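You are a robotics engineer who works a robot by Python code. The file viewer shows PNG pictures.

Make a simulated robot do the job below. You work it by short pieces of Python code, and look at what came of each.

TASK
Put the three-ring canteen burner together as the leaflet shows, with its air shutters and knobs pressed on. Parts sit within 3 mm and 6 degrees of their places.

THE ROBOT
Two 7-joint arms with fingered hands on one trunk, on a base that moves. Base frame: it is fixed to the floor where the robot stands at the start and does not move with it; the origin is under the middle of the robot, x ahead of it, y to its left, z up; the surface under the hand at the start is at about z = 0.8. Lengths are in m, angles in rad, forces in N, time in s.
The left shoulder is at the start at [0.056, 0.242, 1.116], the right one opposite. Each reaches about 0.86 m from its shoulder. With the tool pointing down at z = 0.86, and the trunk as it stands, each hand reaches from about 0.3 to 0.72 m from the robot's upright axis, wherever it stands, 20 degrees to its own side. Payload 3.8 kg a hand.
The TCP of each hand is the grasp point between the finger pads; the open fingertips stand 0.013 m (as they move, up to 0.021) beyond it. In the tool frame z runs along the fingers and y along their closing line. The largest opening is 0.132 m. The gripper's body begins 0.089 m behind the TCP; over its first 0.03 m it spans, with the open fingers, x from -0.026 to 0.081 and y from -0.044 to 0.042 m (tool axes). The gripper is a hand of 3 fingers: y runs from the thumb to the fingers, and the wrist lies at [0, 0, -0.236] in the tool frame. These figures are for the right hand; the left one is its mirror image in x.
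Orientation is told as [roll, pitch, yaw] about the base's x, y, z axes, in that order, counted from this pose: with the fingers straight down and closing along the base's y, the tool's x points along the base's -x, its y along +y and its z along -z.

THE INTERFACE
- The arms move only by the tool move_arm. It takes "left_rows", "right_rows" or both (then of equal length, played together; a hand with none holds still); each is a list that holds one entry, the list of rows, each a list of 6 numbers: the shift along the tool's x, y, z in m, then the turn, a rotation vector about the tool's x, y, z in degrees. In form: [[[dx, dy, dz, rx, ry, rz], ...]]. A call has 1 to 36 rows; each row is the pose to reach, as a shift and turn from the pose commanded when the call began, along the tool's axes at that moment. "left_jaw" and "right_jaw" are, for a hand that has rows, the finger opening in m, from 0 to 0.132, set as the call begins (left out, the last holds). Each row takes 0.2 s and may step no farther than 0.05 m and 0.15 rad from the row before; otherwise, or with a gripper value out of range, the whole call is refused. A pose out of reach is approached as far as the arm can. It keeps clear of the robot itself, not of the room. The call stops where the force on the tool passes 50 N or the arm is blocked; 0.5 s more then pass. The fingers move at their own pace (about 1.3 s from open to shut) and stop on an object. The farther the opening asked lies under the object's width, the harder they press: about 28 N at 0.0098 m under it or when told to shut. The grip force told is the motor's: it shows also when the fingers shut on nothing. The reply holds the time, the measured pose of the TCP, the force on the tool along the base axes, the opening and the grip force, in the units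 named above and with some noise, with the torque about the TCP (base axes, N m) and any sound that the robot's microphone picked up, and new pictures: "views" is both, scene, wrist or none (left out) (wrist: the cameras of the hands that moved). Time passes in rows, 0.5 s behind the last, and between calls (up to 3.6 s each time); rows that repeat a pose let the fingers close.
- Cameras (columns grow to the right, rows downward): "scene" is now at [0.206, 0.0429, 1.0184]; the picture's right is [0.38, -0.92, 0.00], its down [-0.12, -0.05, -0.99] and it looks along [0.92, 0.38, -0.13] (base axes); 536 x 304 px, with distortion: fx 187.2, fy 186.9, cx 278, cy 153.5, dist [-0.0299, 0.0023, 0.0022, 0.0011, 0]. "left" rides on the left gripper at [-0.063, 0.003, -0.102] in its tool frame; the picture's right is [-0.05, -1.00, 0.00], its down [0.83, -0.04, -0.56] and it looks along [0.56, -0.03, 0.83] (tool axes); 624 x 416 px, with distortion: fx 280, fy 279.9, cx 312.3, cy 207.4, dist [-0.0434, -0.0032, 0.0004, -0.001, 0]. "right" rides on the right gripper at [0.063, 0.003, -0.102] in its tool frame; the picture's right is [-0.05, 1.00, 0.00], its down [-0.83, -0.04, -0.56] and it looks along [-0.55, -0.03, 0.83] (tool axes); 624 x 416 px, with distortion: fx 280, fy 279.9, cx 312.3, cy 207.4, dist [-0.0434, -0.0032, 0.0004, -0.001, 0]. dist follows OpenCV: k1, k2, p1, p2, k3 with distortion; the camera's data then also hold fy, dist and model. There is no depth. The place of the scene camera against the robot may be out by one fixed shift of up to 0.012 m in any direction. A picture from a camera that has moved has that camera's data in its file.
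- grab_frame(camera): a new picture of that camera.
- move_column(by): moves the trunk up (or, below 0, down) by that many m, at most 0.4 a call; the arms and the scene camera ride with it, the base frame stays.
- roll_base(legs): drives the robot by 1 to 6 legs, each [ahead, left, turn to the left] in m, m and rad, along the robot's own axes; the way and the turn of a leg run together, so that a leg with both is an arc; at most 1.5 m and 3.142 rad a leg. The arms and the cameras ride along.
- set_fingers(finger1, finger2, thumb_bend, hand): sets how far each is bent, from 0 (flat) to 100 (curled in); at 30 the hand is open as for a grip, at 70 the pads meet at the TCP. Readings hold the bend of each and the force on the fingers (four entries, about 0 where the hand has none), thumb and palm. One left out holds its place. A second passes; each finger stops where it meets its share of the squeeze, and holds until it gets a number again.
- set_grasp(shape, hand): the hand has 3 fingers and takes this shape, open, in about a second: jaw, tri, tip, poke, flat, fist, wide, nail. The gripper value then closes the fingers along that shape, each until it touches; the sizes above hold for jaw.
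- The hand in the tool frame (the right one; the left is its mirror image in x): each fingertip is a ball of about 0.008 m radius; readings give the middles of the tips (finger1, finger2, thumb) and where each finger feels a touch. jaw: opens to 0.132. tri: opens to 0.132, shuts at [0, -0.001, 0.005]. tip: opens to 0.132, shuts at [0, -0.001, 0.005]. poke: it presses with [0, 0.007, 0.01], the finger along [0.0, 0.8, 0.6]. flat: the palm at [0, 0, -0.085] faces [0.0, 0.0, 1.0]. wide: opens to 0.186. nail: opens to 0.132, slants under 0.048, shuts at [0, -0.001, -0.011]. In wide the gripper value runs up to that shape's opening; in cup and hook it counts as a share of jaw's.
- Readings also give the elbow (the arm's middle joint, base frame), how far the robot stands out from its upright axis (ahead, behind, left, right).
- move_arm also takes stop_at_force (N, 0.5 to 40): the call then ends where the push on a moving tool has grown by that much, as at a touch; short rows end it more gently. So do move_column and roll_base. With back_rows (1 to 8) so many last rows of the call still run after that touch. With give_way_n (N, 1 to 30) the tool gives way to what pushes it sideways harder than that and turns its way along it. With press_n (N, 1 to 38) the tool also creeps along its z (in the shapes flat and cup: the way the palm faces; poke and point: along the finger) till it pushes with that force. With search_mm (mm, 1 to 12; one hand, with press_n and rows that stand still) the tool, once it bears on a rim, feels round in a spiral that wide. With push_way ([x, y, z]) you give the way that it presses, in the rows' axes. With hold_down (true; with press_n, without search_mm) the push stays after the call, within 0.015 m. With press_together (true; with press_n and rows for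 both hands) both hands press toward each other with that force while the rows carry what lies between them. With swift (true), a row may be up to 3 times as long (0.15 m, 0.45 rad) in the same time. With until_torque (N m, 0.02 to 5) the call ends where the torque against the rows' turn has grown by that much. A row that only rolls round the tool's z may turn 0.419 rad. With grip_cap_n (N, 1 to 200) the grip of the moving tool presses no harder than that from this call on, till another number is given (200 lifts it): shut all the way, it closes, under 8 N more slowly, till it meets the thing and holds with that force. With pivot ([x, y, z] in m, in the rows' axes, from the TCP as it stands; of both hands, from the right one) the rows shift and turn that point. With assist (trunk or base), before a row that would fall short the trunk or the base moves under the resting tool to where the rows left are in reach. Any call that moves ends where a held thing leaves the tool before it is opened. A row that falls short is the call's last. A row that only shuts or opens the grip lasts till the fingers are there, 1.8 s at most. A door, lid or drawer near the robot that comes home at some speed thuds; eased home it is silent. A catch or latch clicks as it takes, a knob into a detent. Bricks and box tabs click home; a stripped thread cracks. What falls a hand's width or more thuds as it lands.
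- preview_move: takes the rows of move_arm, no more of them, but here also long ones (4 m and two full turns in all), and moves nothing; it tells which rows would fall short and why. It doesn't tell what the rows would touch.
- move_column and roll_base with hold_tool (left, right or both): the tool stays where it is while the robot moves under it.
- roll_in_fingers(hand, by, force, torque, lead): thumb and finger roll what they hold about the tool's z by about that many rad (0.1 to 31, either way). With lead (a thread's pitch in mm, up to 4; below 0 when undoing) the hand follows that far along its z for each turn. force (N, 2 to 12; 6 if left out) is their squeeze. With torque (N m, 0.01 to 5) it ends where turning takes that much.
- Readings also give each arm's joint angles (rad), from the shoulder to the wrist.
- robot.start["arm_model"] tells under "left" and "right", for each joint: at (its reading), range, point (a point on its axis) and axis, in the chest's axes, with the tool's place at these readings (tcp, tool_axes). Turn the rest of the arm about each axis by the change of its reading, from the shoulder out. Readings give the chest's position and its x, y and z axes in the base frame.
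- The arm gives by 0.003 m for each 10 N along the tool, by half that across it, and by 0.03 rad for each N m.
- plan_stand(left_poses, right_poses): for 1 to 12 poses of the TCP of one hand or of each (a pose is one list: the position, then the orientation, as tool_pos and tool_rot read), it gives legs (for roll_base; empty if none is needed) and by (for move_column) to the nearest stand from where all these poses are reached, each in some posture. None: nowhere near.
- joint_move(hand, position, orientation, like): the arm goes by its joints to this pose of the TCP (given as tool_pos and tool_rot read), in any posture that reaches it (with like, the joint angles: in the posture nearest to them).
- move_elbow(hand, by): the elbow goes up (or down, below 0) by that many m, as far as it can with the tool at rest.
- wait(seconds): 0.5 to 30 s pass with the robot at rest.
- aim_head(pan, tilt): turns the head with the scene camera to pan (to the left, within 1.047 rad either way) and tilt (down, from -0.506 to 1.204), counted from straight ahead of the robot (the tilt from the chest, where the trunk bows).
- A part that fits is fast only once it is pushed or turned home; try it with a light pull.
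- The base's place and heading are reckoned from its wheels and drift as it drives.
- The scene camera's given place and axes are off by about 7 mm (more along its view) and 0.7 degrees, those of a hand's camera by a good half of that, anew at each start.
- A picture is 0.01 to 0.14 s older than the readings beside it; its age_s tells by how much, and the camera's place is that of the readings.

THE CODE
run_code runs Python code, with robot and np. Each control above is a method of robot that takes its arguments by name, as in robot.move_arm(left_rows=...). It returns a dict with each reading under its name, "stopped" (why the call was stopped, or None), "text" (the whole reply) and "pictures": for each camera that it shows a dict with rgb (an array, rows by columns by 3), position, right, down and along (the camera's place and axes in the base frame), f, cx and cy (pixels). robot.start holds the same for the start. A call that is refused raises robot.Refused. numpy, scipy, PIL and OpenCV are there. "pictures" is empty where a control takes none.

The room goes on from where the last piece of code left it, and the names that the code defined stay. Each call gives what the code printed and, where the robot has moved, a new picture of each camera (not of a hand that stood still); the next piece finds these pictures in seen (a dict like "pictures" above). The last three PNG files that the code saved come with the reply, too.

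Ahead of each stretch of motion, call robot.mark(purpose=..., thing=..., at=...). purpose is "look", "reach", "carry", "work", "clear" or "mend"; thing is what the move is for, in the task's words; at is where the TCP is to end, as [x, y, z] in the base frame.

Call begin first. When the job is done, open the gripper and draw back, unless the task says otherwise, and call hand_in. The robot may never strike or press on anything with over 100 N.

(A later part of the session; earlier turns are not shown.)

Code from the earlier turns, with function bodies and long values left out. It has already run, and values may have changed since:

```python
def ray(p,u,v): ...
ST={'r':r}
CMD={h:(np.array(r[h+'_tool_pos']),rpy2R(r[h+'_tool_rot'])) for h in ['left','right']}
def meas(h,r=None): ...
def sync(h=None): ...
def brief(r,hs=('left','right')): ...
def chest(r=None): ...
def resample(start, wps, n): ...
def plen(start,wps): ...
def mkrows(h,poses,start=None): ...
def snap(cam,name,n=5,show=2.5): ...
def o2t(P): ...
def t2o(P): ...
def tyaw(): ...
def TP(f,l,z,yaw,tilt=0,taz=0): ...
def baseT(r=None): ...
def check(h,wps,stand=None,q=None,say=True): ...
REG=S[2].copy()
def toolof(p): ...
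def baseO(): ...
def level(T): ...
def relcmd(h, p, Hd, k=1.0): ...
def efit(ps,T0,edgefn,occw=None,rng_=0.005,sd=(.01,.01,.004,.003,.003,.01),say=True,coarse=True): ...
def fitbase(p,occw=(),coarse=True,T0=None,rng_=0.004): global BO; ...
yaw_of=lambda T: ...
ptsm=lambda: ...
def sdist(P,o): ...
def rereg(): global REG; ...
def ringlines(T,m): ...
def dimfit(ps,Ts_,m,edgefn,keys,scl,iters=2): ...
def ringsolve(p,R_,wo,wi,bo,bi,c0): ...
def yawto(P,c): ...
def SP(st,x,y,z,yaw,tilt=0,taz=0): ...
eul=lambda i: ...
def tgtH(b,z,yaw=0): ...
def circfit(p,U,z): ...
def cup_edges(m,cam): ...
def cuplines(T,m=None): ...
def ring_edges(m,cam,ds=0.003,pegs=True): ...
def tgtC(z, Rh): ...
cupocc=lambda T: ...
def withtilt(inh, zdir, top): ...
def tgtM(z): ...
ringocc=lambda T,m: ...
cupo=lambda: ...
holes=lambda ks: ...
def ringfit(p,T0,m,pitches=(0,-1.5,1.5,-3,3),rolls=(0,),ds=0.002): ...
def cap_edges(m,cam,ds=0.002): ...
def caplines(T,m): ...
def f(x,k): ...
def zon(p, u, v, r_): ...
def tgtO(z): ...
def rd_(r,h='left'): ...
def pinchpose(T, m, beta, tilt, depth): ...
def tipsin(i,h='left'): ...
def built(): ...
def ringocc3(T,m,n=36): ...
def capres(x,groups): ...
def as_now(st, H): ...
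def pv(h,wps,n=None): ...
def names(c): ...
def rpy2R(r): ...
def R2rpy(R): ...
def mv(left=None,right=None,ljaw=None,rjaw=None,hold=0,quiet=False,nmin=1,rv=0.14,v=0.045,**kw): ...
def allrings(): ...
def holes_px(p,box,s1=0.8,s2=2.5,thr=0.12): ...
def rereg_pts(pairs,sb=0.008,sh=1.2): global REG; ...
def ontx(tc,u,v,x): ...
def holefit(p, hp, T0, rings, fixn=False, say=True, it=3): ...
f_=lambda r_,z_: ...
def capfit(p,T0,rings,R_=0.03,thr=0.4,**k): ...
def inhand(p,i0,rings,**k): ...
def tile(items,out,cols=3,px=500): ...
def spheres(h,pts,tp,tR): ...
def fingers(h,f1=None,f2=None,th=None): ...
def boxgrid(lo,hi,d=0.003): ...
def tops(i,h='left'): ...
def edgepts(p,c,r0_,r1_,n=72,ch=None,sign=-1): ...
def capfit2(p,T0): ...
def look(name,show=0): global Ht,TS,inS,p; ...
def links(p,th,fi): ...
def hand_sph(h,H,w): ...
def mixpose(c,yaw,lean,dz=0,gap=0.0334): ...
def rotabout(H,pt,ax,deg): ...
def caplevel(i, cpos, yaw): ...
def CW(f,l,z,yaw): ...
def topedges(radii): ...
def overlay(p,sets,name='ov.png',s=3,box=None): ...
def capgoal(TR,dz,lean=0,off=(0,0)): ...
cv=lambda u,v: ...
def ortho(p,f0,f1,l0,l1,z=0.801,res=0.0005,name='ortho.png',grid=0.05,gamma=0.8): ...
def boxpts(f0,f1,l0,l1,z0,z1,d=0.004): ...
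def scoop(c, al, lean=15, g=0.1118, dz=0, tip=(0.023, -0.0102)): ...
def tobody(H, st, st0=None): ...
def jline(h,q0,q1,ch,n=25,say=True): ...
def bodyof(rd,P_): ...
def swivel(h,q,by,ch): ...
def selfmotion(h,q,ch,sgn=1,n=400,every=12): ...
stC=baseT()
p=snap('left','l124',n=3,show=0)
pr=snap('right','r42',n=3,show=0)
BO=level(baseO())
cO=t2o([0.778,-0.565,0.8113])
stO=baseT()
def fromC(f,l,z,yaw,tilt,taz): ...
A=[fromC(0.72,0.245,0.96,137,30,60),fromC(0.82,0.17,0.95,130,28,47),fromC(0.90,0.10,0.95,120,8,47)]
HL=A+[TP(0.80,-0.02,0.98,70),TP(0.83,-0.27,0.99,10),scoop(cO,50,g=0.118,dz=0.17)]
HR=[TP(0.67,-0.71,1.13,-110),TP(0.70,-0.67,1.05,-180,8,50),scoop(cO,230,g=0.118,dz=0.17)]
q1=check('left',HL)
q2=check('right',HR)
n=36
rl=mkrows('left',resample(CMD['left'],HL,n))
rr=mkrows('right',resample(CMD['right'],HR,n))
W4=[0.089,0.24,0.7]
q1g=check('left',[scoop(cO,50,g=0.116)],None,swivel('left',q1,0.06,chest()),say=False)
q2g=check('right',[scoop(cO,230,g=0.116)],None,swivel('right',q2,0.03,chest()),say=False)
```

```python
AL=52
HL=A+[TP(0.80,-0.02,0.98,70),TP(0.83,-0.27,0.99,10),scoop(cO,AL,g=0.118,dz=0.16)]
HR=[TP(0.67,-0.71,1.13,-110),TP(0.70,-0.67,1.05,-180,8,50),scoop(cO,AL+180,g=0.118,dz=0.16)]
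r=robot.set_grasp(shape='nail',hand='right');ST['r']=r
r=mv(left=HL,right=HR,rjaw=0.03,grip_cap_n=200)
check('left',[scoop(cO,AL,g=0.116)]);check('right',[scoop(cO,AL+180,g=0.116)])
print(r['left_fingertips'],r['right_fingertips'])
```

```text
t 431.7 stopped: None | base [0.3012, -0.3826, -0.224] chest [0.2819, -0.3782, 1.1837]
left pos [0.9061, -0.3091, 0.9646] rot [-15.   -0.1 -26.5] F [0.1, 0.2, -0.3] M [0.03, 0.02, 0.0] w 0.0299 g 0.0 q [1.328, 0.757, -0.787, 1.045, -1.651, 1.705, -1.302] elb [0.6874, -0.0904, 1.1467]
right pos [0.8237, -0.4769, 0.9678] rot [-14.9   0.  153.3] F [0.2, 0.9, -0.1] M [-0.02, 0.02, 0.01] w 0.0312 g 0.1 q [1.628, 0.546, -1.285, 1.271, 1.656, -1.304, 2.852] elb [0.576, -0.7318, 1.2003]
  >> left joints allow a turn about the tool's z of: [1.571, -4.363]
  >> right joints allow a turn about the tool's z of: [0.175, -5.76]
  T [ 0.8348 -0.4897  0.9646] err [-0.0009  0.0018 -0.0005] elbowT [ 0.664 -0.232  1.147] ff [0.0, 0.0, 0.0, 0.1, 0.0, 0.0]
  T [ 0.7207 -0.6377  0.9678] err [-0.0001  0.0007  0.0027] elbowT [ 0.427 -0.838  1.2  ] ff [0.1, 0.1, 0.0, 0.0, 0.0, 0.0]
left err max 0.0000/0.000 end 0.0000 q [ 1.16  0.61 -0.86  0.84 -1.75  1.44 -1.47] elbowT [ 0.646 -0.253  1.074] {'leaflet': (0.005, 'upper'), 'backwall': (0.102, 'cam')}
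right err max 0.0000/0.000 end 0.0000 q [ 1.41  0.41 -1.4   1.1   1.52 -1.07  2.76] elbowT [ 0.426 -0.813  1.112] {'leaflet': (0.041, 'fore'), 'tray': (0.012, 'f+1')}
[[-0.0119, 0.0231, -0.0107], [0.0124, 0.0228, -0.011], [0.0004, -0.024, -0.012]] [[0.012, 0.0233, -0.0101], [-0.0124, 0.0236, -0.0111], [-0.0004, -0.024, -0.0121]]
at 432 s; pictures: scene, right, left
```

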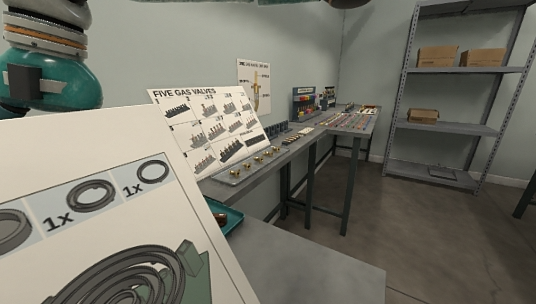

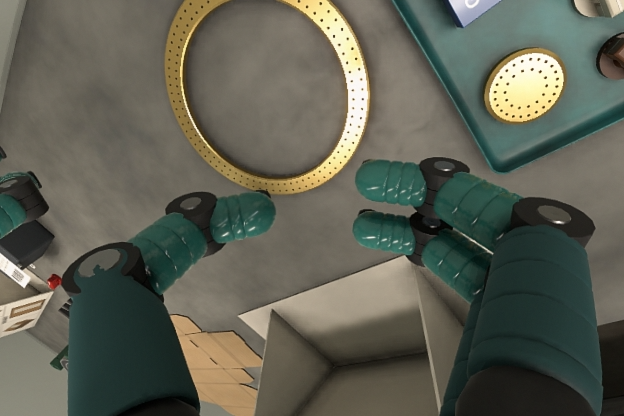

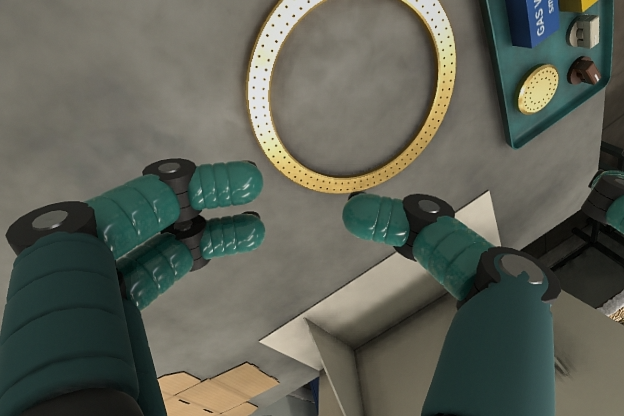

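```python
r=robot.move_elbow(hand='left',by=0.10);ST['r']=r;brief(r,['left']);print(o2t(r['left_elbow']),(meas('left')[0]-CMD['left'][0]).round(4))
check('left',[scoop(cO,AL,g=0.116)])
pl=snap('left','l125',n=3,show=0);pr=snap('right','r43',n=3,show=0)
OC=dict(Ro=0.1044,Ri=0.0838,zb=-0.0063,zt=0,ch=0.0015)
TO={}
for h,p_ in (('left',pl),('right',pr)):
    TO[h]=efit([p_],(cO,np.eye(3)),lambda cam:cap_edges(OC,cam),rng_=0.008,sd=(.01,.01,.004,.005,.005,.0001));print(h,o2t(TO[h][0]).round(4))
    overlay(p_,[(efit.items[0][1],(255,0,0))],name='ov_%s.png'%h,box=(140,0,480,220),s=4)
```

```text
t 433.5 stopped: None | base [0.3012, -0.3826, -0.224] chest [0.2813, -0.3781, 1.1842]
left pos [0.9065, -0.3092, 0.9648] rot [-15.   -0.1 -26.5] F [0.3, 0.6, 0.0] M [0.01, 0.01, 0.0] w 0.0299 g 0.0 q [1.705, 0.881, -1.669, 1.047, -0.983, 1.312, -1.407] elb [0.6883, -0.0924, 1.2456]
[ 0.66448025 -0.23397648  1.2456    ] [-0.0005  0.0017 -0.0003]
left err max 0.0000/0.000 end 0.0000 q [ 1.45  0.69 -1.69  0.84 -1.02  1.12 -1.54] elbowT [ 0.664 -0.264  1.15 ] {'leaflet': (0.044, 'upper'), 'backwall': (0.101, 'cam')}
efit n 692 score 0.734 shift mm [ 1.7  0.1 -1.5] rot deg [-0.01  0.06  0.  ]
left [ 0.7797 -0.5652  0.8098]
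efit n 682 score 0.700 shift mm [-0.9  1.4 -2.7] rot deg [ 0.4  -0.31 -0.  ]
right [ 0.7773 -0.5635  0.8086]
at 434 s; pictures: scene, ov_left.png, ov_right.png
```

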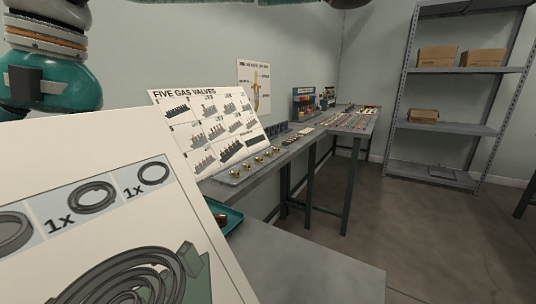

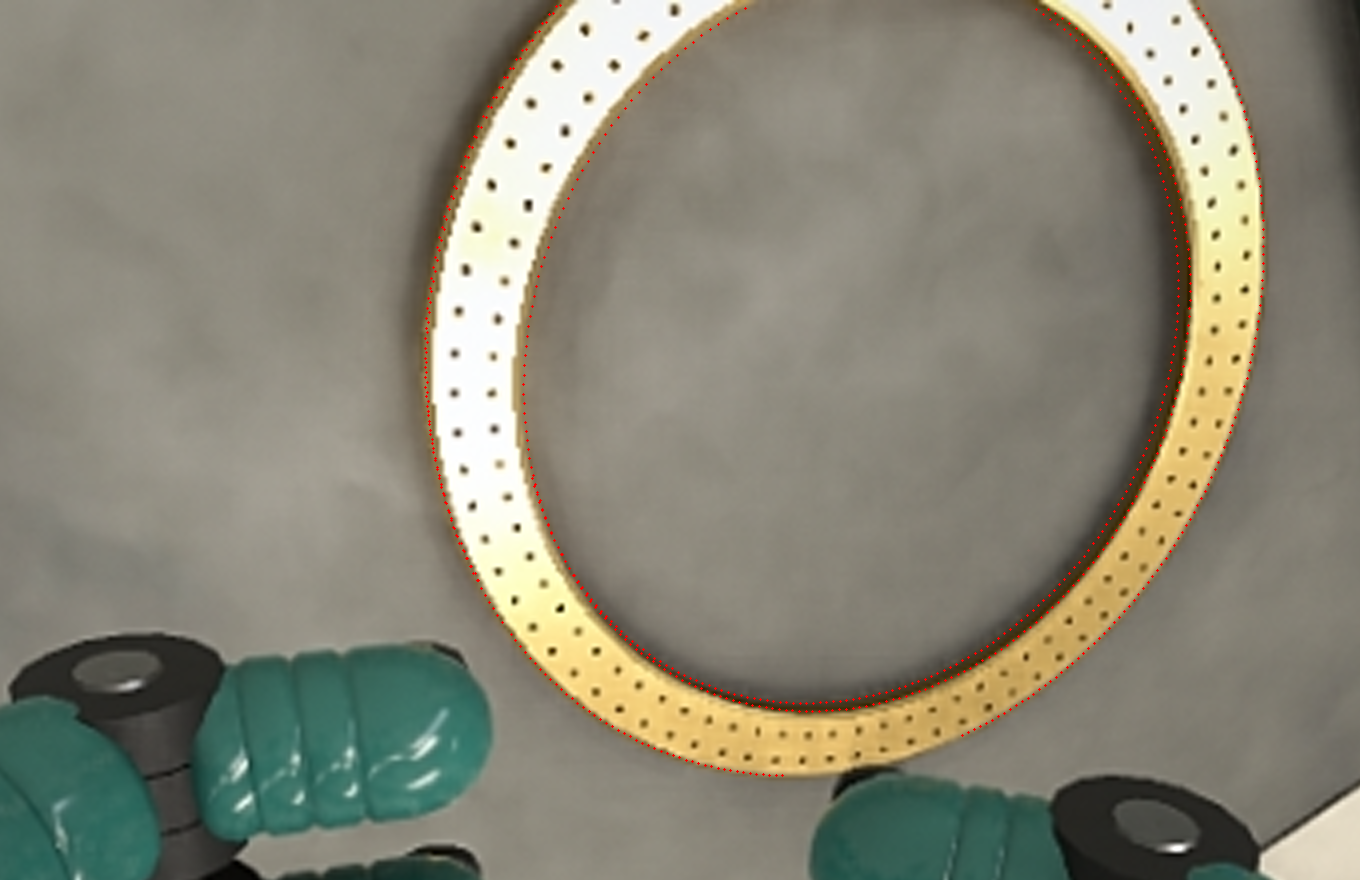

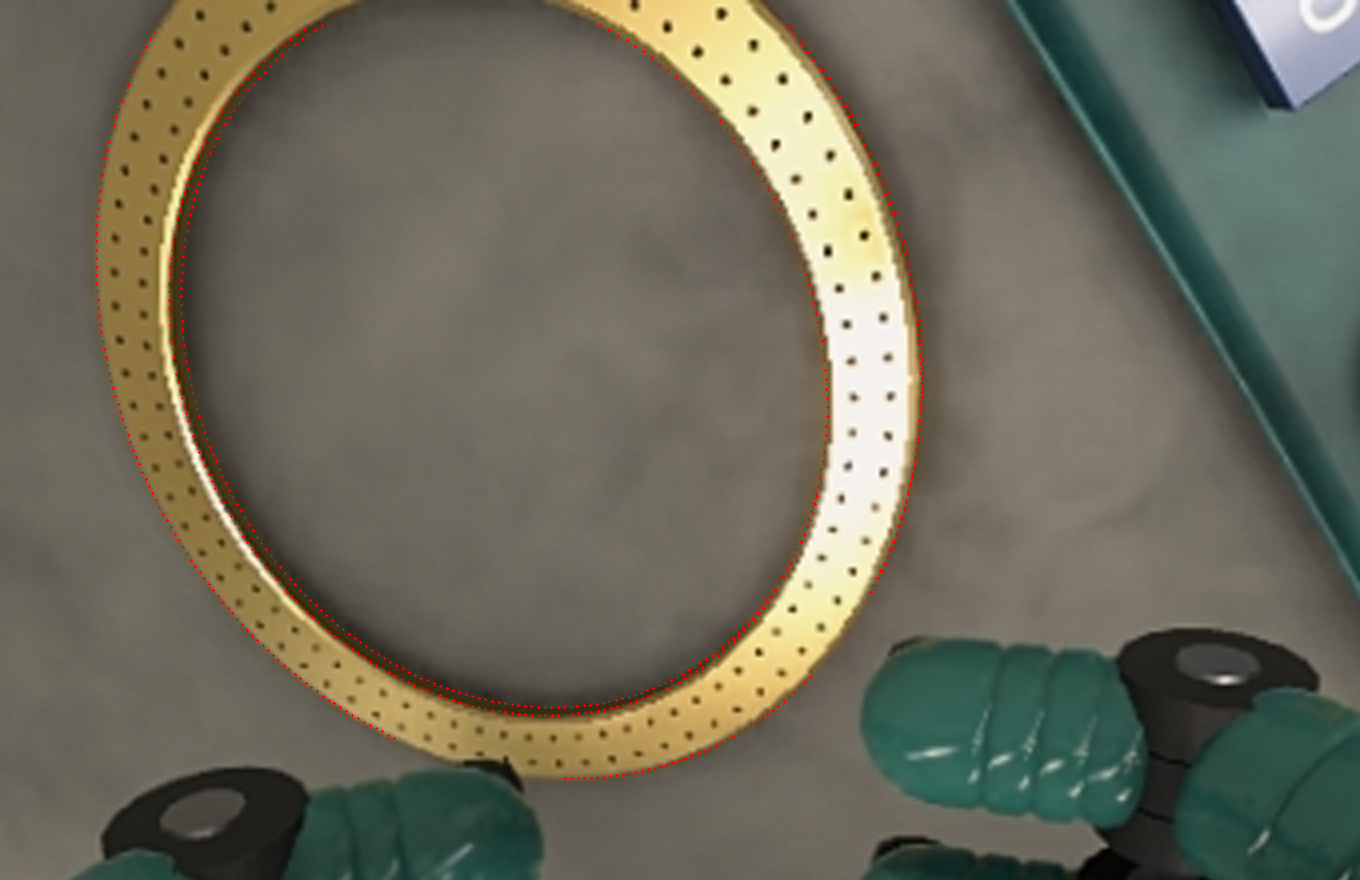

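```python
import scipy.ndimage as ndi
def holes_band(p,T,r0,r1,thr=0.15,k=7):
    g=p['rgb'].astype(float);L_=np.log(g[...,0]+g[...,1]+20)
    D=ndi.gaussian_filter(ndi.grey_closing(L_,size=(k,k))-L_,0.8)
    bgc=ndi.median_filter(g,size=(9,9,1));okc=(bgc[...,0]>=0.93*bgc[...,1])&(bgc[...,0]>85)
    mx=(D==ndi.maximum_filter(D,5))&(D>thr)&okc;out=[]
    for v_,u_ in zip(*np.nonzero(mx)):
        if 3<=u_<D.shape[1]-3 and 3<=v_<D.shape[0]-3:
            W_=np.clip(D[v_-2:v_+3,u_-2:u_+3]-0.3*D[v_,u_],0,None);yy,xx=np.mgrid[-2:3,-2:3]
            out.append((u_+(W_*xx).sum()/W_.sum(),v_+(W_*yy).sum()/W_.sum()))
    hp=np.array(out);Q=onT(p,hp,T);r_=np.hypot(Q[:,0],Q[:,1]);ok=(r_>r0)&(r_<r1)&(Q[:,2]>0);return hp[ok]
def onT(p,hp,T):
    D=np.array([ray(p,u_,v_) for u_,v_ in hp]);o=p['position'];n_=T[1][:,2];s=((T[0]-o)@n_)/(D@n_);Q=(o+D*s[:,None]-T[0])@T[1];Q[:,2]=s;return Q
for h,p_ in (('left',pl),('right',pr)):
    hp=holes_band(p_,TO[h],0.086,0.102);Q=onT(p_,hp,TO[h]);r_=np.hypot(Q[:,0],Q[:,1]);a_=np.arctan2(Q[:,1],Q[:,0])
    for m_ in (r_<0.094,r_>0.094):
        sc=[abs(np.exp(1j*n*a_[m_]).mean()) for n in range(40,130)];print(h,m_.sum(),np.median(r_[m_]).round(5),r_[m_].std().round(5),40+np.argmax(sc),round(max(sc),2))
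```

```text
left 61 0.09051 0.0002 75 0.99
left 59 0.09856 0.00025 75 0.99
right 63 0.09011 0.0002 75 0.97
right 59 0.09812 0.0002 75 0.98
at 434 s; pictures: none, as the robot has not moved
```

```python
OCR=[(0.0902,75),(0.0982,75)]
def ringfit(p,T0,rings,say=True,thr=0.15,k=7):
    T=T0;r0,r1=rings[0][0],rings[-1][0]
    for w in (0.008,0.0035):
        hp=holes_band(p,T,r0-w,r1+w,thr,k)
        if w>0.005:
            Q=onT(p,hp,T)[:,:2];g=np.arange(-0.006,0.0061,0.0005);RR=np.array([q[0] for q in rings])
            _,a,b=min((np.minimum(np.abs(np.linalg.norm(Q-[a,b],axis=1)[:,None]-RR).min(1),0.0015).sum()+0.05*np.hypot(a,b),a,b) for a in g for b in g);T=(T[0]+T[1]@[a,b,0],T[1])
            Q=onT(p,hp,T)[:,:2];hp=hp[np.abs(np.linalg.norm(Q,axis=1)[:,None]-RR).min(1)<0.002]
        T=holefit(p,hp,T,rings,say=say and w<0.005)
    ringfit.hp=hp;return T
PP={'left':pl,'right':pr};AZ={'left':AL,'right':AL+180}
for h in PP:
    TO[h]=ringfit(PP[h],(TO[h][0]+[0,0,0.001],np.eye(3)),OCR);print(h,o2t(TO[h][0]).round(4),TO[h][1][:,2].round(4))
G={h:relcmd(h,PP[h],scoop(TO[h][0],AZ[h],g=0.1175,dz=0.02,tip=(0.023,-0.0107)),k=0.5) for h in PP}
r=mv(left=[(G['left'][0],G['left'][1],0.03)],right=[(G['right'][0],G['right'][1],0.03)])
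check('left',[scoop(cO,AL,g=0.116)]);check('right',[scoop(cO,AL+180,g=0.116)])
```

```text
holefit n 120 of 120 rms px 0.095
left [ 0.7802 -0.5648  0.8109] [-2.5e-03  6.0e-04  1.0e+00]
holefit n 122 of 122 rms px 0.088
right [ 0.7776 -0.5632  0.8086] [ 4.0e-04 -3.6e-03  1.0e+00]
t 435.3 stopped: None | base [0.3012, -0.3826, -0.224] chest [0.2817, -0.3782, 1.1839]
left pos [0.909, -0.3107, 0.8222] rot [-15.   -0.1 -26.5] F [-0.6, -0.4, 0.3] M [0.0, 0.0, 0.02] w 0.0299 g 0.0 q [1.47, 0.721, -1.663, 0.862, -1.037, 1.148, -1.522] elb [0.6965, -0.1173, 1.1582]
right pos [0.8252, -0.4747, 0.8217] rot [-14.9   0.  153.3] F [0.0, 0.3, 0.2] M [-0.02, -0.02, 0.03] w 0.0312 g 0.1 q [1.438, 0.419, -1.398, 1.124, 1.541, -1.093, 2.775] elb [0.571, -0.7103, 1.1251]
  >> left joints allow a turn about the tool's z of: [1.396, -4.887]
  >> right joints allow a turn about the tool's z of: [0.175, -5.76]
  T [ 0.8373 -0.4918  0.8222] err [-0.0002  0.0004 -0.0018] elbowT [ 0.668 -0.26   1.158] ff [0.0, 0.0, 0.0, 0.1, 0.1, 0.0]
  T [ 0.7226 -0.6359  0.8217] err [ 0.0007  0.0009 -0.0001] elbowT [ 0.427 -0.816  1.125] ff [0.0, 0.0, 0.0, 0.0, 0.0, 0.0]
left err max 0.0000/0.000 end 0.0000 q [ 1.44  0.7  -1.67  0.85 -1.04  1.12 -1.53] elbowT [ 0.665 -0.263  1.148] {'leaflet': (0.043, 'upper'), 'backwall': (0.099, 'cam')}
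right err max 0.0000/0.000 end 0.0000 q [ 1.41  0.41 -1.41  1.1   1.53 -1.07  2.76] elbowT [ 0.426 -0.813  1.114] {'leaflet': (0.041, 'fore'), 'tray': (0.012, 'f+1')}
at 435 s; pictures: scene, right, left
```

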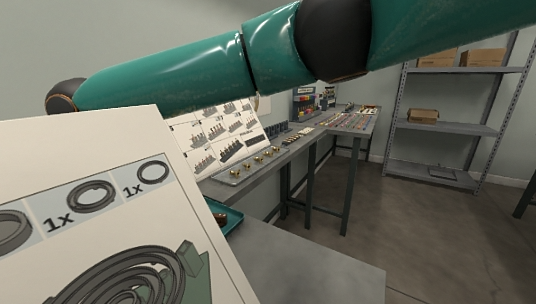

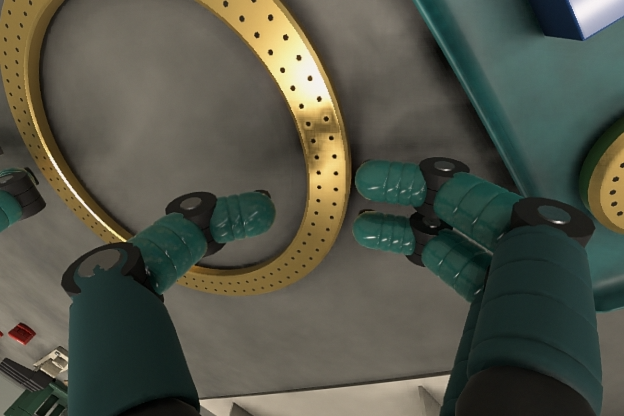

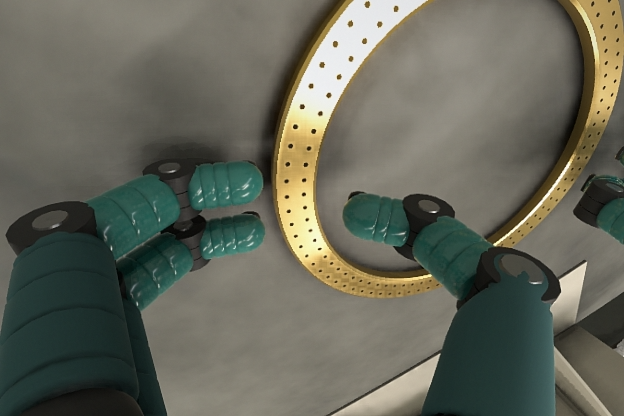

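```python
INH={}
def look2(nl,nr,rings=None,guess=False):
    rings=rings or OCR
    for h,nm in (('left',nl),('right',nr)):
        PP[h]=snap(h,nm,n=3,show=0);H=toolof(PP[h])
        T0=(H[0]+H[1]@INH[h][0],H[1]@INH[h][1]) if guess else TO[h]
        TO[h]=ringfit(PP[h],T0,rings,k=9);INH[h]=(H[1].T@(TO[h][0]-H[0]),H[1].T@TO[h][1])
        print(h,o2t(TO[h][0]).round(4),TO[h][1][:,2].round(4),'in hand',INH[h][0].round(4),INH[h][1][:,2].round(4),'tips(r,z)',tipsin(INH[h],h))
look2('l126','r44')
tile([('l126',(500,0,624,200)),('r44',(0,0,124,200))],'post',cols=2,px=620)
```

```text
holefit n 108 of 114 rms px 0.405
left [ 0.7807 -0.5654  0.8113] [-2.6e-03  2.0e-04  1.0e+00] in hand [ 0.0004 -0.0873  0.0345] [ 0.0015 -0.2598 -0.9657] tips(r,z) [[0.119, 0.015], [0.1187, 0.0154], [0.0732, 0.0285]]
holefit n 111 of 112 rms px 1.409
right [ 0.7777 -0.5633  0.8099] [ 6.0e-04 -1.5e-03  1.0e+00] in hand [ 0.0013 -0.0851  0.0351] [ 0.0034 -0.2552 -0.9669] tips(r,z) [[0.1168, 0.016], [0.1177, 0.0169], [0.0711, 0.03]]
at 435 s; pictures: post.png
```

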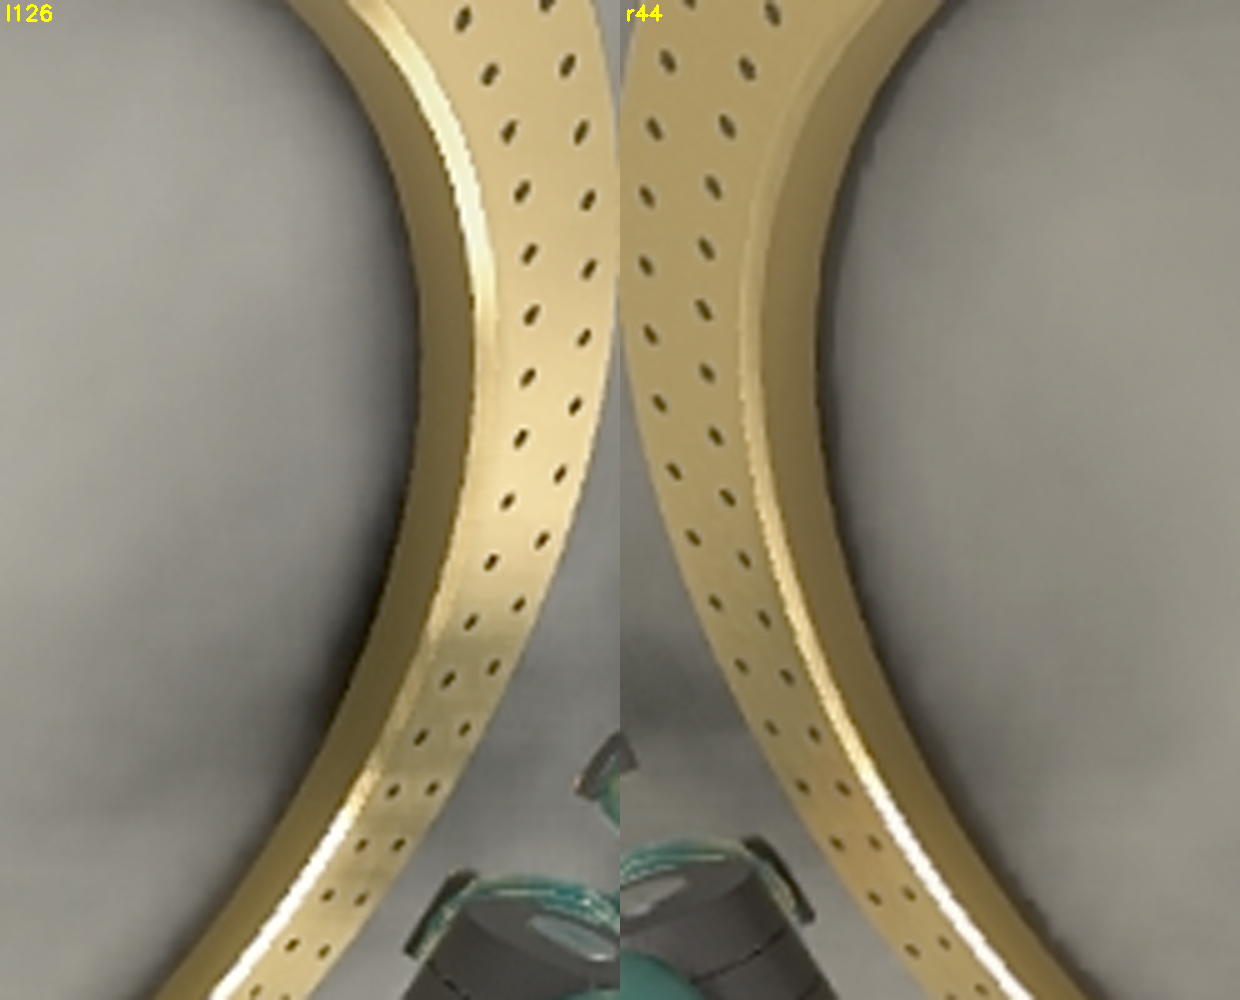

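```python
def ringfit(p,T0,rings,say=True,thr=0.15,k=7):
    T=T0;r0,r1=rings[0][0],rings[-1][0];RR=np.array([q[0] for q in rings]);NN=np.array([q[1] for q in rings])
    hp=holes_band(p,T,r0-0.008,r1+0.008,thr,k);Q=onT(p,hp,T)[:,:2];g=np.arange(-0.006,0.0061,0.0005)
    _,a,b=min((np.minimum(np.abs(np.linalg.norm(Q-[a,b],axis=1)[:,None]-RR).min(1),0.0015).sum()+0.05*np.hypot(a,b),a,b) for a in g for b in g);T=(T[0]+T[1]@[a,b,0],T[1])
    for it,tol in enumerate((0.0025,0.0012,0.0006)):
        hp=holes_band(p,T,r0-0.004,r1+0.004,thr,k);Q=onT(p,hp,T);r_=np.hypot(Q[:,0],Q[:,1]);a_=np.arctan2(Q[:,1],Q[:,0]);cl=np.abs(r_[:,None]-RR).argmin(1);e=r_-RR[cl]
        if it:
            ph=np.array([np.angle(np.exp(1j*NN[i]*a_[cl==i]).sum()) for i in range(len(RR))]);e=np.hypot(e,np.angle(np.exp(1j*(NN[cl]*a_-ph[cl])))/NN[cl]*r_)
        hp=hp[np.abs(e)<tol];T=holefit(p,hp,T,rings,say=say and it==2)
    ringfit.hp=hp;return T
for h in PP:
    H=toolof(PP[h]);TO[h]=ringfit(PP[h],TO[h],OCR,k=9);INH[h]=(H[1].T@(TO[h][0]-H[0]),H[1].T@TO[h][1]);print(h,o2t(TO[h][0]).round(4),tipsin(INH[h],h))
def zatr(p,T,u,v,R_):
    d=T[1].T@ray(p,u,v);o=T[1].T@(p['position']-T[0]);a=d[0]**2+d[1]**2;b=o[0]*d[0]+o[1]*d[1];c=o[0]**2+o[1]**2-R_**2;s=(-b+np.sqrt(b*b-a*c))/a;return round(o[2]+s*d[2],4)
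for h,us in (('left',[418,473,497]),('right',[818-620,763-620,741-620])):
    u0=500 if h=='left' else 0
    print(h,[zatr(PP[h],TO[h],u0+(u+.5)/5-.5,60,0.0838) for u in us],np.hypot(*onT(PP[h],[(u0+(us[2]+.5)/5-.5,60)],TO[h])[0,:2]))
```

```text
holefit n 106 of 106 rms px 0.115
left [ 0.7807 -0.5654  0.8113] [[0.119, 0.015], [0.1187, 0.0154], [0.0732, 0.0285]]
holefit n 104 of 104 rms px 0.088
right [ 0.7777 -0.5633  0.8099] [[0.1168, 0.016], [0.1177, 0.0169], [0.0711, 0.03]]
left [np.float64(-0.0069), np.float64(-0.0009), np.float64(0.0016)] 0.0857240930364457
right [np.float64(-0.0071), np.float64(-0.0011), np.float64(0.0012)] 0.08529032062312399
at 435 s; pictures: none, as the robot has not moved
```

```python
def udir(h):
    u=CMD[h][1][:,1].copy();u[2]=0;return u/np.linalg.norm(u)
W_={}
for h in PP:
    t=np.array(tipsin(INH[h],h))[:2].mean(0);c=CMD[h];x=c[1][:,0]*INH[h][0][0]
    d=udir(h)*(0.1155-t[0])+x
    W_[h]=[(c[0]+d*0.6+[0,0,0.002-t[1]],c[1],0.007),(c[0]+d+[0,0,-0.0048-t[1]],c[1],0.003)]
robot.mark(purpose='reach',thing='outer cap',at=list(map(float,W_['left'][-1][0])))
r=mv(left=W_['left'],right=W_['right'],hold=2)
look2('l127','r45')
```

```text
t 437.4 stopped: None | base [0.3012, -0.3826, -0.224] chest [0.2815, -0.3782, 1.1839]
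left pos [0.907, -0.3129, 0.8043] rot [-15.   -0.1 -26.5] F [-0.7, 1.3, -0.1] M [-0.01, 0.03, -0.02] w 0.0299 g 0.2 q [1.443, 0.691, -1.663, 0.831, -1.042, 1.129, -1.534] elb [0.6932, -0.1223, 1.1459]
right pos [0.8276, -0.4747, 0.8022] rot [-14.8   0.  153.3] F [0.4, -0.7, 3.0] M [-0.05, 0.06, 0.01] w 0.0297 g 0.0 q [1.41, 0.387, -1.401, 1.068, 1.529, -1.072, 2.744] elb [0.5709, -0.7039, 1.1086]
  >> left_mean force: [0.19, -0.1, 0.07]
  >> right_mean force: [-0.05, -0.52, 3.16]
  >> right_touch: [[0.0109, 0.0256, -0.0046], [-0.0116, 0.0251, -0.0039], -]
  >> left joints allow a turn about the tool's z of: [1.396, -4.887]
  >> right joints allow a turn about the tool's z of: [0.175, -5.585]
  T [ 0.8349 -0.4936  0.8043] err [-0.0003  0.0011  0.0003] elbowT [ 0.663 -0.264  1.146] ff [0.0, 0.1, 0.0, 0.1, 0.0, 0.0]
  T [ 0.7249 -0.6363  0.8022] err [ 0.0011 -0.0001  0.0017] elbowT [ 0.428 -0.81   1.109] ff [1.1, 1.8, 0.0, 0.0, 0.0, 0.0]
holefit n 77 of 77 rms px 0.296
left [ 0.7796 -0.5646  0.8115] [-1.5e-03  4.0e-04  1.0e+00] in hand [-0.0001 -0.0882  0.0162] [ 0.0013 -0.2588 -0.9659] tips(r,z) [[0.1151, -0.0028], [0.1149, -0.0024], [0.0693, 0.0107]]
holefit n 69 of 69 rms px 0.139
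right [ 0.7762 -0.5633  0.8098] [ 7.e-04 -9.e-04  1.e+00] in hand [-0.0007 -0.0898  0.0157] [ 0.0036 -0.2538 -0.9672] tips(r,z) [[0.1168, -0.0024], [0.1153, -0.0024], [0.0707, 0.0102]]
at 437 s; pictures: scene, right, left
```

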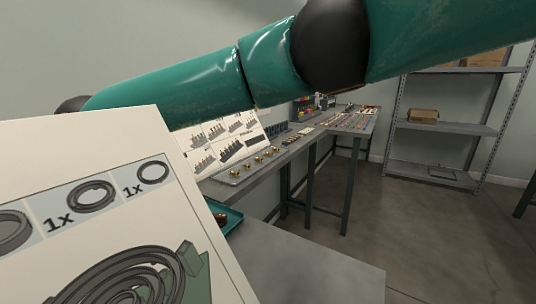

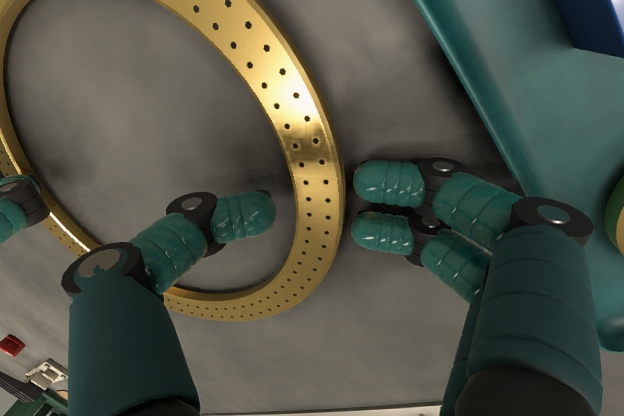

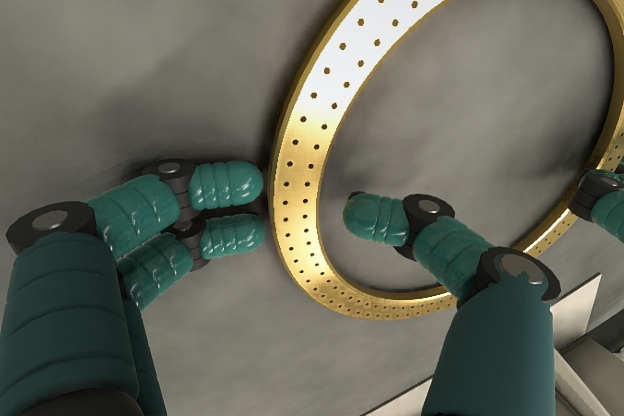

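```python
W_={}
for h,dz,gap in (('left',-0.003,0.0026),('right',0.0,0.0036)):
    c=CMD[h];u=udir(h);W_[h]=[(c[0]-u*gap+[0,0,dz],c[1],0.002),(c[0]-u*(gap+0.008)+[0,0,dz],c[1],0.002)]
r=mv(left=W_['left'],right=W_['right'],hold=2)
def forces():
    for h in ('left','right'):
        F=np.array(ST['r'].get(h+'_mean force',ST['r'][h+'_wrist_force']));print(h,'squeeze %.1f up %.1f side %.1f'%(F@udir(h),F[2],F@CMD[h][1][:,0]),'tips',ST['r'][h+'_fingertips'][:2],'touch',ST['r'].get(h+'_touch'))
forces();look2('l128','r46')
```

```text
t 439.9 stopped: None | base [0.3012, -0.3826, -0.224] chest [0.2812, -0.3781, 1.1839]
left pos [0.906, -0.3183, 0.8026] rot [-14.6  -0.1 -26.5] F [2.5, 6.0, 3.9] M [0.11, -0.01, -0.06] w 0.0306 g 0.1 q [1.449, 0.684, -1.667, 0.841, -1.052, 1.121, -1.513] elb [0.6934, -0.1225, 1.1454]
right pos [0.8308, -0.4674, 0.8042] rot [-1.460e+01  1.000e-01  1.533e+02] F [-2.4, -5.0, 3.3] M [-0.06, 0.03, 0.03] w 0.0312 g 0.0 q [1.417, 0.36, -1.398, 1.033, 1.531, -1.08, 2.74] elb [0.5749, -0.6935, 1.111]
  >> left_mean force: [2.86, 5.27, 4.86]
  >> left_touch: [[-0.0101, 0.0205, -0.0072], [0.0111, 0.0219, -0.0065], -]
  >> right_mean force: [-2.16, -4.56, 4.15]
  >> right_touch: [[0.0106, 0.0215, -0.007], [-0.0107, 0.0208, -0.0071], -]
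  >> left joints allow a turn about the tool's z of: [1.396, -4.887]
  >> right joints allow a turn about the tool's z of: [0.175, -5.585]
  T [ 0.8329 -0.4987  0.8026] err [0.0034 0.0051 0.0016] elbowT [ 0.663 -0.264  1.145] ff [2.7, 6.1, 0.0, 0.0, 0.1, 0.0]
  T [ 0.7295 -0.6298  0.8042] err [-0.0009 -0.0032  0.0037] elbowT [ 0.434 -0.8    1.111] ff [4.1, 3.7, 0.0, 0.1, 0.0, 0.0]
left squeeze 6.0 up 4.9 side -0.2 tips [[-0.0112, 0.0242, -0.0099], [0.0118, 0.0244, -0.0106]] touch [[-0.0101, 0.0205, -0.0072], [0.0111, 0.0219, -0.0065], None]
right squeeze 5.0 up 4.2 side 0.1 tips [[0.0122, 0.0236, -0.0112], [-0.0125, 0.0244, -0.0109]] touch [[0.0106, 0.0215, -0.007], [-0.0107, 0.0208, -0.0071], None]
holefit n 81 of 81 rms px 0.321
left [ 0.7811 -0.5639  0.8111] [-0.003  0.003  1.   ] in hand [ 0.0012 -0.0826  0.0138] [-8.000e-04 -2.515e-01 -9.679e-01] tips(r,z) [[0.11, -0.0039], [0.1102, -0.0033], [0.0632, 0.0102]]
holefit n 72 of 72 rms px 0.175
right [ 0.7773 -0.5637  0.8102] [ 0.0023 -0.0025  1.    ] in hand [-0.0006 -0.082   0.0142] [ 0.004  -0.2504 -0.9681] tips(r,z) [[0.1093, -0.0018], [0.1099, -0.0024], [0.0627, 0.0109]]
at 440 s; pictures: scene, right, left
```

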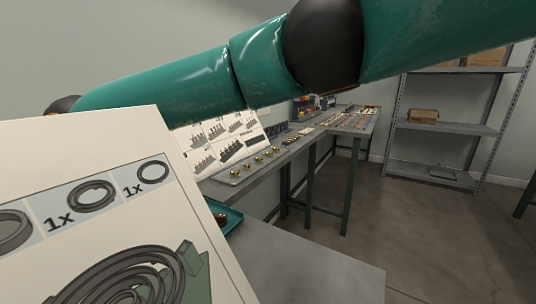

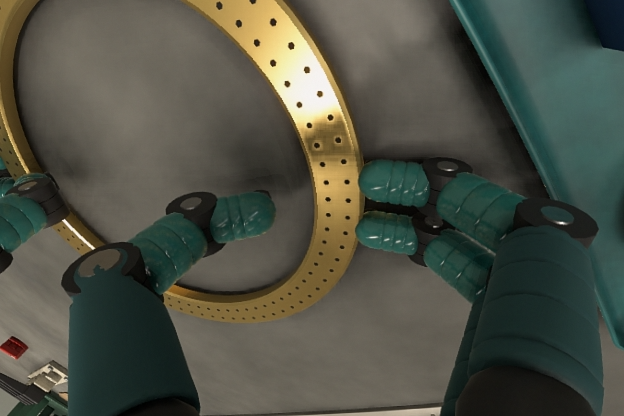

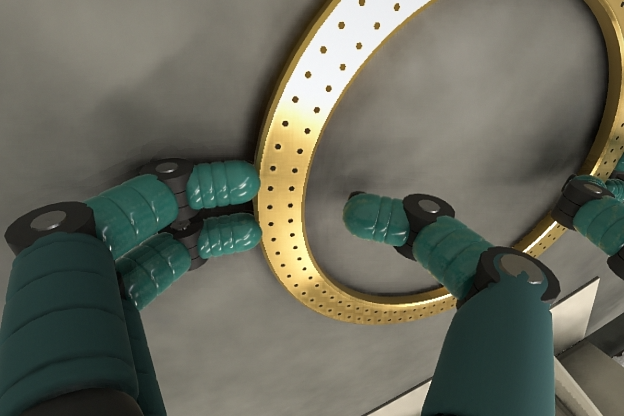

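```python
def mv2(dl,dr,step=0.003,hold=2,**kw):
    # shift both hands; keeps CMD free of resync
    keep={h:(CMD[h][0]+d,CMD[h][1]) for h,d in (('left',dl),('right',dr))}
    n=max(1,int(np.ceil(max(np.linalg.norm(dl),np.linalg.norm(dr))/step)))
    a={h+'_rows':[mkrows(h,[(CMD[h][0]+d*min(1,(i+1)/n),CMD[h][1]) for i in range(n+hold)])] for h,d in (('left',dl),('right',dr))}
    r=robot.move_arm(**a,**kw);ST['r']=r;print('t',r['time_s'],'stopped',r['stopped'])
    if r['stopped']: sync()
    else: CMD.update(keep)
    for h in keep: print(' ',h,o2t(meas(h)[0]).round(4),np.degrees(r[h+'_tool_rot']).round(1),'err',(meas(h)[0]-CMD[h][0]).round(4),'ff',r[h+'_finger forces'],'elb',o2t(r[h+'_elbow']).round(3))
    return r
r=mv2(-udir('left')*0.010,-udir('right')*0.010,step=0.0025)
forces();look2('l129','r47')
```

```text
t 441.8 stopped None
  left [ 0.8307 -0.5015  0.8034] [-14.   -0.2 -26.2] err [0.0063 0.0109 0.0024] ff [8.6, 14.1, 0.0, 0.0, 0.0, 0.0] elb [ 0.664 -0.269  1.148]
  right [ 0.7326 -0.629   0.8027] [-1.380e+01  1.000e-01  1.529e+02] err [-0.0024 -0.0107  0.0022] ff [16.2, 13.8, 0.0, 0.0, 0.0, 0.0] elb [ 0.436 -0.79   1.113]
left squeeze 18.4 up 5.3 side -0.5 tips [[-0.0122, 0.025, -0.0102], [0.0117, 0.026, -0.0101]] touch [[-0.0111, 0.0195, -0.0091], [0.011, 0.0216, -0.0087], None]
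right squeeze 21.2 up 10.3 side -3.7 tips [[0.0129, 0.0257, -0.0102], [-0.0111, 0.0256, -0.0106]] touch [[0.0107, 0.0223, -0.0068], [-0.011, 0.0219, -0.008], None]
holefit n 78 of 78 rms px 0.289
left [ 0.7806 -0.5648  0.8108] [-1.e-03  2.e-04  1.e+00] in hand [ 0.001  -0.0804  0.0123] [-0.0014 -0.242  -0.9703] tips(r,z) [[0.1085, -0.0037], [0.1092, -0.004], [0.0606, 0.0099]]
holefit n 70 of 70 rms px 0.205
right [ 0.7778 -0.5626  0.8097] [ 0.0041 -0.0026  1.    ] in hand [-0.0024 -0.0796  0.0123] [ 0.0044 -0.2361 -0.9717] tips(r,z) [[0.1088, -0.0029], [0.108, -0.0026], [0.0599, 0.0106]]
at 442 s; pictures: scene
```

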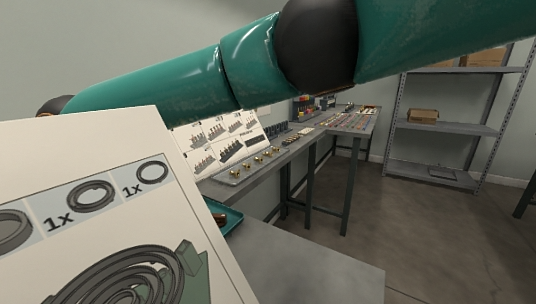

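```python
robot.mark(purpose='carry',thing='outer cap',at=list(map(float,scoop(t2o([0.575,0.351,0.897]),90,g=0.108)[0])))
r=mv2(np.array([0,0,0.015]),np.array([0,0,0.017]),step=0.0025)
forces();look2('l130','r48',guess=True)
```

```text
t 443.7 stopped None
  left [ 0.8309 -0.4983  0.8134] [-14.3   0.  -26.1] err [ 0.0059  0.0141 -0.0026] ff [10.3, 12.5, 0.1, 0.0, 0.1, 0.0] elb [ 0.663 -0.264  1.156]
  right [ 0.7323 -0.6301  0.8153] [-1.41e+01 -1.00e-01  1.53e+02] err [-0.0025 -0.0118 -0.0022] ff [11.1, 11.8, 0.0, 0.0, 0.0, 0.1] elb [ 0.435 -0.798  1.119]
left squeeze 21.9 up -4.3 side 0.4 tips [[-0.012, 0.0225, -0.0107], [0.0114, 0.0237, -0.0108]] touch [[-0.0108, 0.0177, -0.0105], [0.0106, 0.0192, -0.0106], None]
right squeeze 22.2 up -4.0 side 0.8 tips [[0.0124, 0.0227, -0.0103], [-0.0128, 0.023, -0.012]] touch [[0.0112, 0.0184, -0.0099], [-0.0112, 0.0178, -0.0102], None]
holefit n 75 of 75 rms px 0.264
left [ 0.7817 -0.565   0.8224] [0.0021 0.0078 1.    ] in hand [-0.0004 -0.0822  0.0121] [ 8.000e-04 -2.381e-01 -9.712e-01] tips(r,z) [[0.1077, -0.0027], [0.1089, -0.0029], [0.0621, 0.0088]]
holefit n 72 of 72 rms px 0.201
right [ 0.7791 -0.5634  0.8194] [0.0047 0.0046 1.    ] in hand [-0.0036 -0.0816  0.0138] [ 0.0039 -0.2482 -0.9687] tips(r,z) [[0.1082, -0.0025], [0.1081, -0.001], [0.0623, 0.0108]]
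at 444 s; pictures: scene, right, left
```

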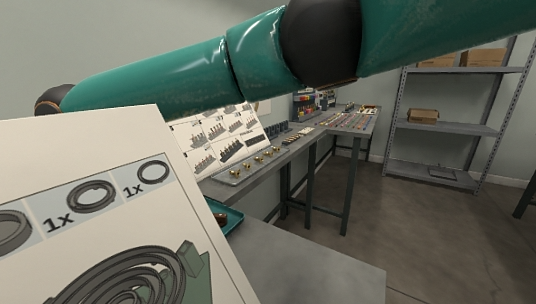

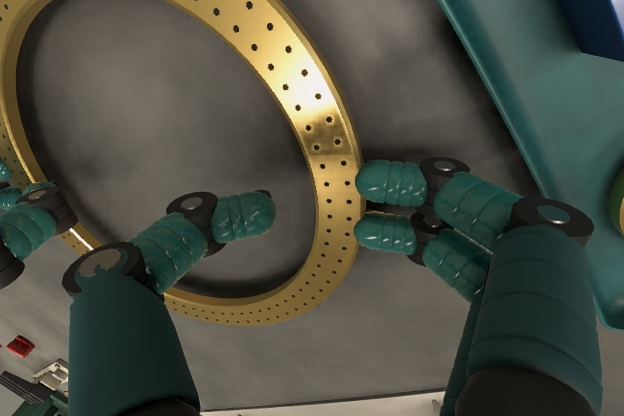

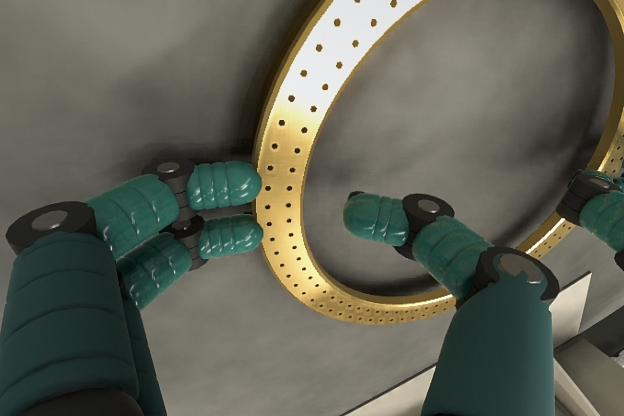

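```python
I0={h:INH[h] for h in INH}
r=mv2(np.array([0,0,0.015]),np.array([0,0,0.015]),step=0.004,hold=1,press_n=22,press_together=True)
print(r['text'][-700:])
forces();look2('l131','r49',guess=True)
```

```text
t 445.2 stopped None
  left [ 0.8306 -0.4986  0.8284] [-14.3   0.1 -26.1] err [ 0.0057  0.0137 -0.0026] ff [9.8, 12.5, 0.0, 0.0, 0.0, 0.0] elb [ 0.669 -0.257  1.166]
  right [ 0.7318 -0.6313  0.8286] [-1.41e+01 -1.00e-01  1.53e+02] err [-0.0028 -0.0131 -0.0039] ff [10.8, 11.7, 0.0, 0.0, 0.0, 0.1] elb [ 0.434 -0.802  1.124]
_fingertips: [[0.0124, 0.0227, -0.0103], [-0.0128, 0.023, -0.012], [-0.0004, -0.024, -0.0121]]
right_touch: [[0.0096, 0.0177, -0.0094], [-0.0113, 0.0187, -0.0098], -]
right_joint angles: [1.45, 0.379, -1.372, 1.065, 1.532, -1.131, 2.765]
right_elbow: [0.5753, -0.6954, 1.1242]
left joints allow a turn about the tool's z of: [1.571, -4.712]
right joints allow a turn about the tool's z of: [0.175, -5.76]
trunk travel left (down, up): [-0.482, 0.0]
robot x, y, heading: [0.3012, -0.3826, -0.224]
stands out: [0.67, 0.28, 0.426, 0.319]
chest position: [0.2807, -0.3781, 1.1832]
chest axes: [[0.9673, -0.2224, -0.122], [0.224, 0.9746, -0.0001], [0.119, -0.0272, 0.9925]]
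head pan, tilt: [-0.648, 0.351]
left squeeze 22.3 up -4.6 side 0.6 tips [[-0.012, 0.0225, -0.0107], [0.0125, 0.023, -0.0114]] touch [[-0.0113, 0.0178, -0.0098], [0.0098, 0.0181, -0.0101], None]
right squeeze 22.1 up -3.8 side 0.9 tips [[0.0124, 0.0227, -0.0103], [-0.0128, 0.023, -0.012]] touch [[0.0096, 0.0177, -0.0094], [-0.0113, 0.0187, -0.0098], None]
holefit n 76 of 76 rms px 0.297
left [ 0.7811 -0.5646  0.8365] [7.e-03 5.e-04 1.e+00] in hand [-0.0004 -0.0825  0.0124] [-0.0061 -0.244  -0.9698] tips(r,z) [[0.1081, -0.0031], [0.1089, -0.0027], [0.0625, 0.0086]]
holefit n 70 of 70 rms px 0.158
right [ 0.7772 -0.5626  0.8353] [ 0.0112 -0.0029  0.9999] in hand [-0.0035 -0.0819  0.013 ] [ 0.01   -0.2439 -0.9697] tips(r,z) [[0.1083, -0.0028], [0.1082, -0.0015], [0.0623, 0.0102]]
at 445 s; pictures: scene, right, left
```

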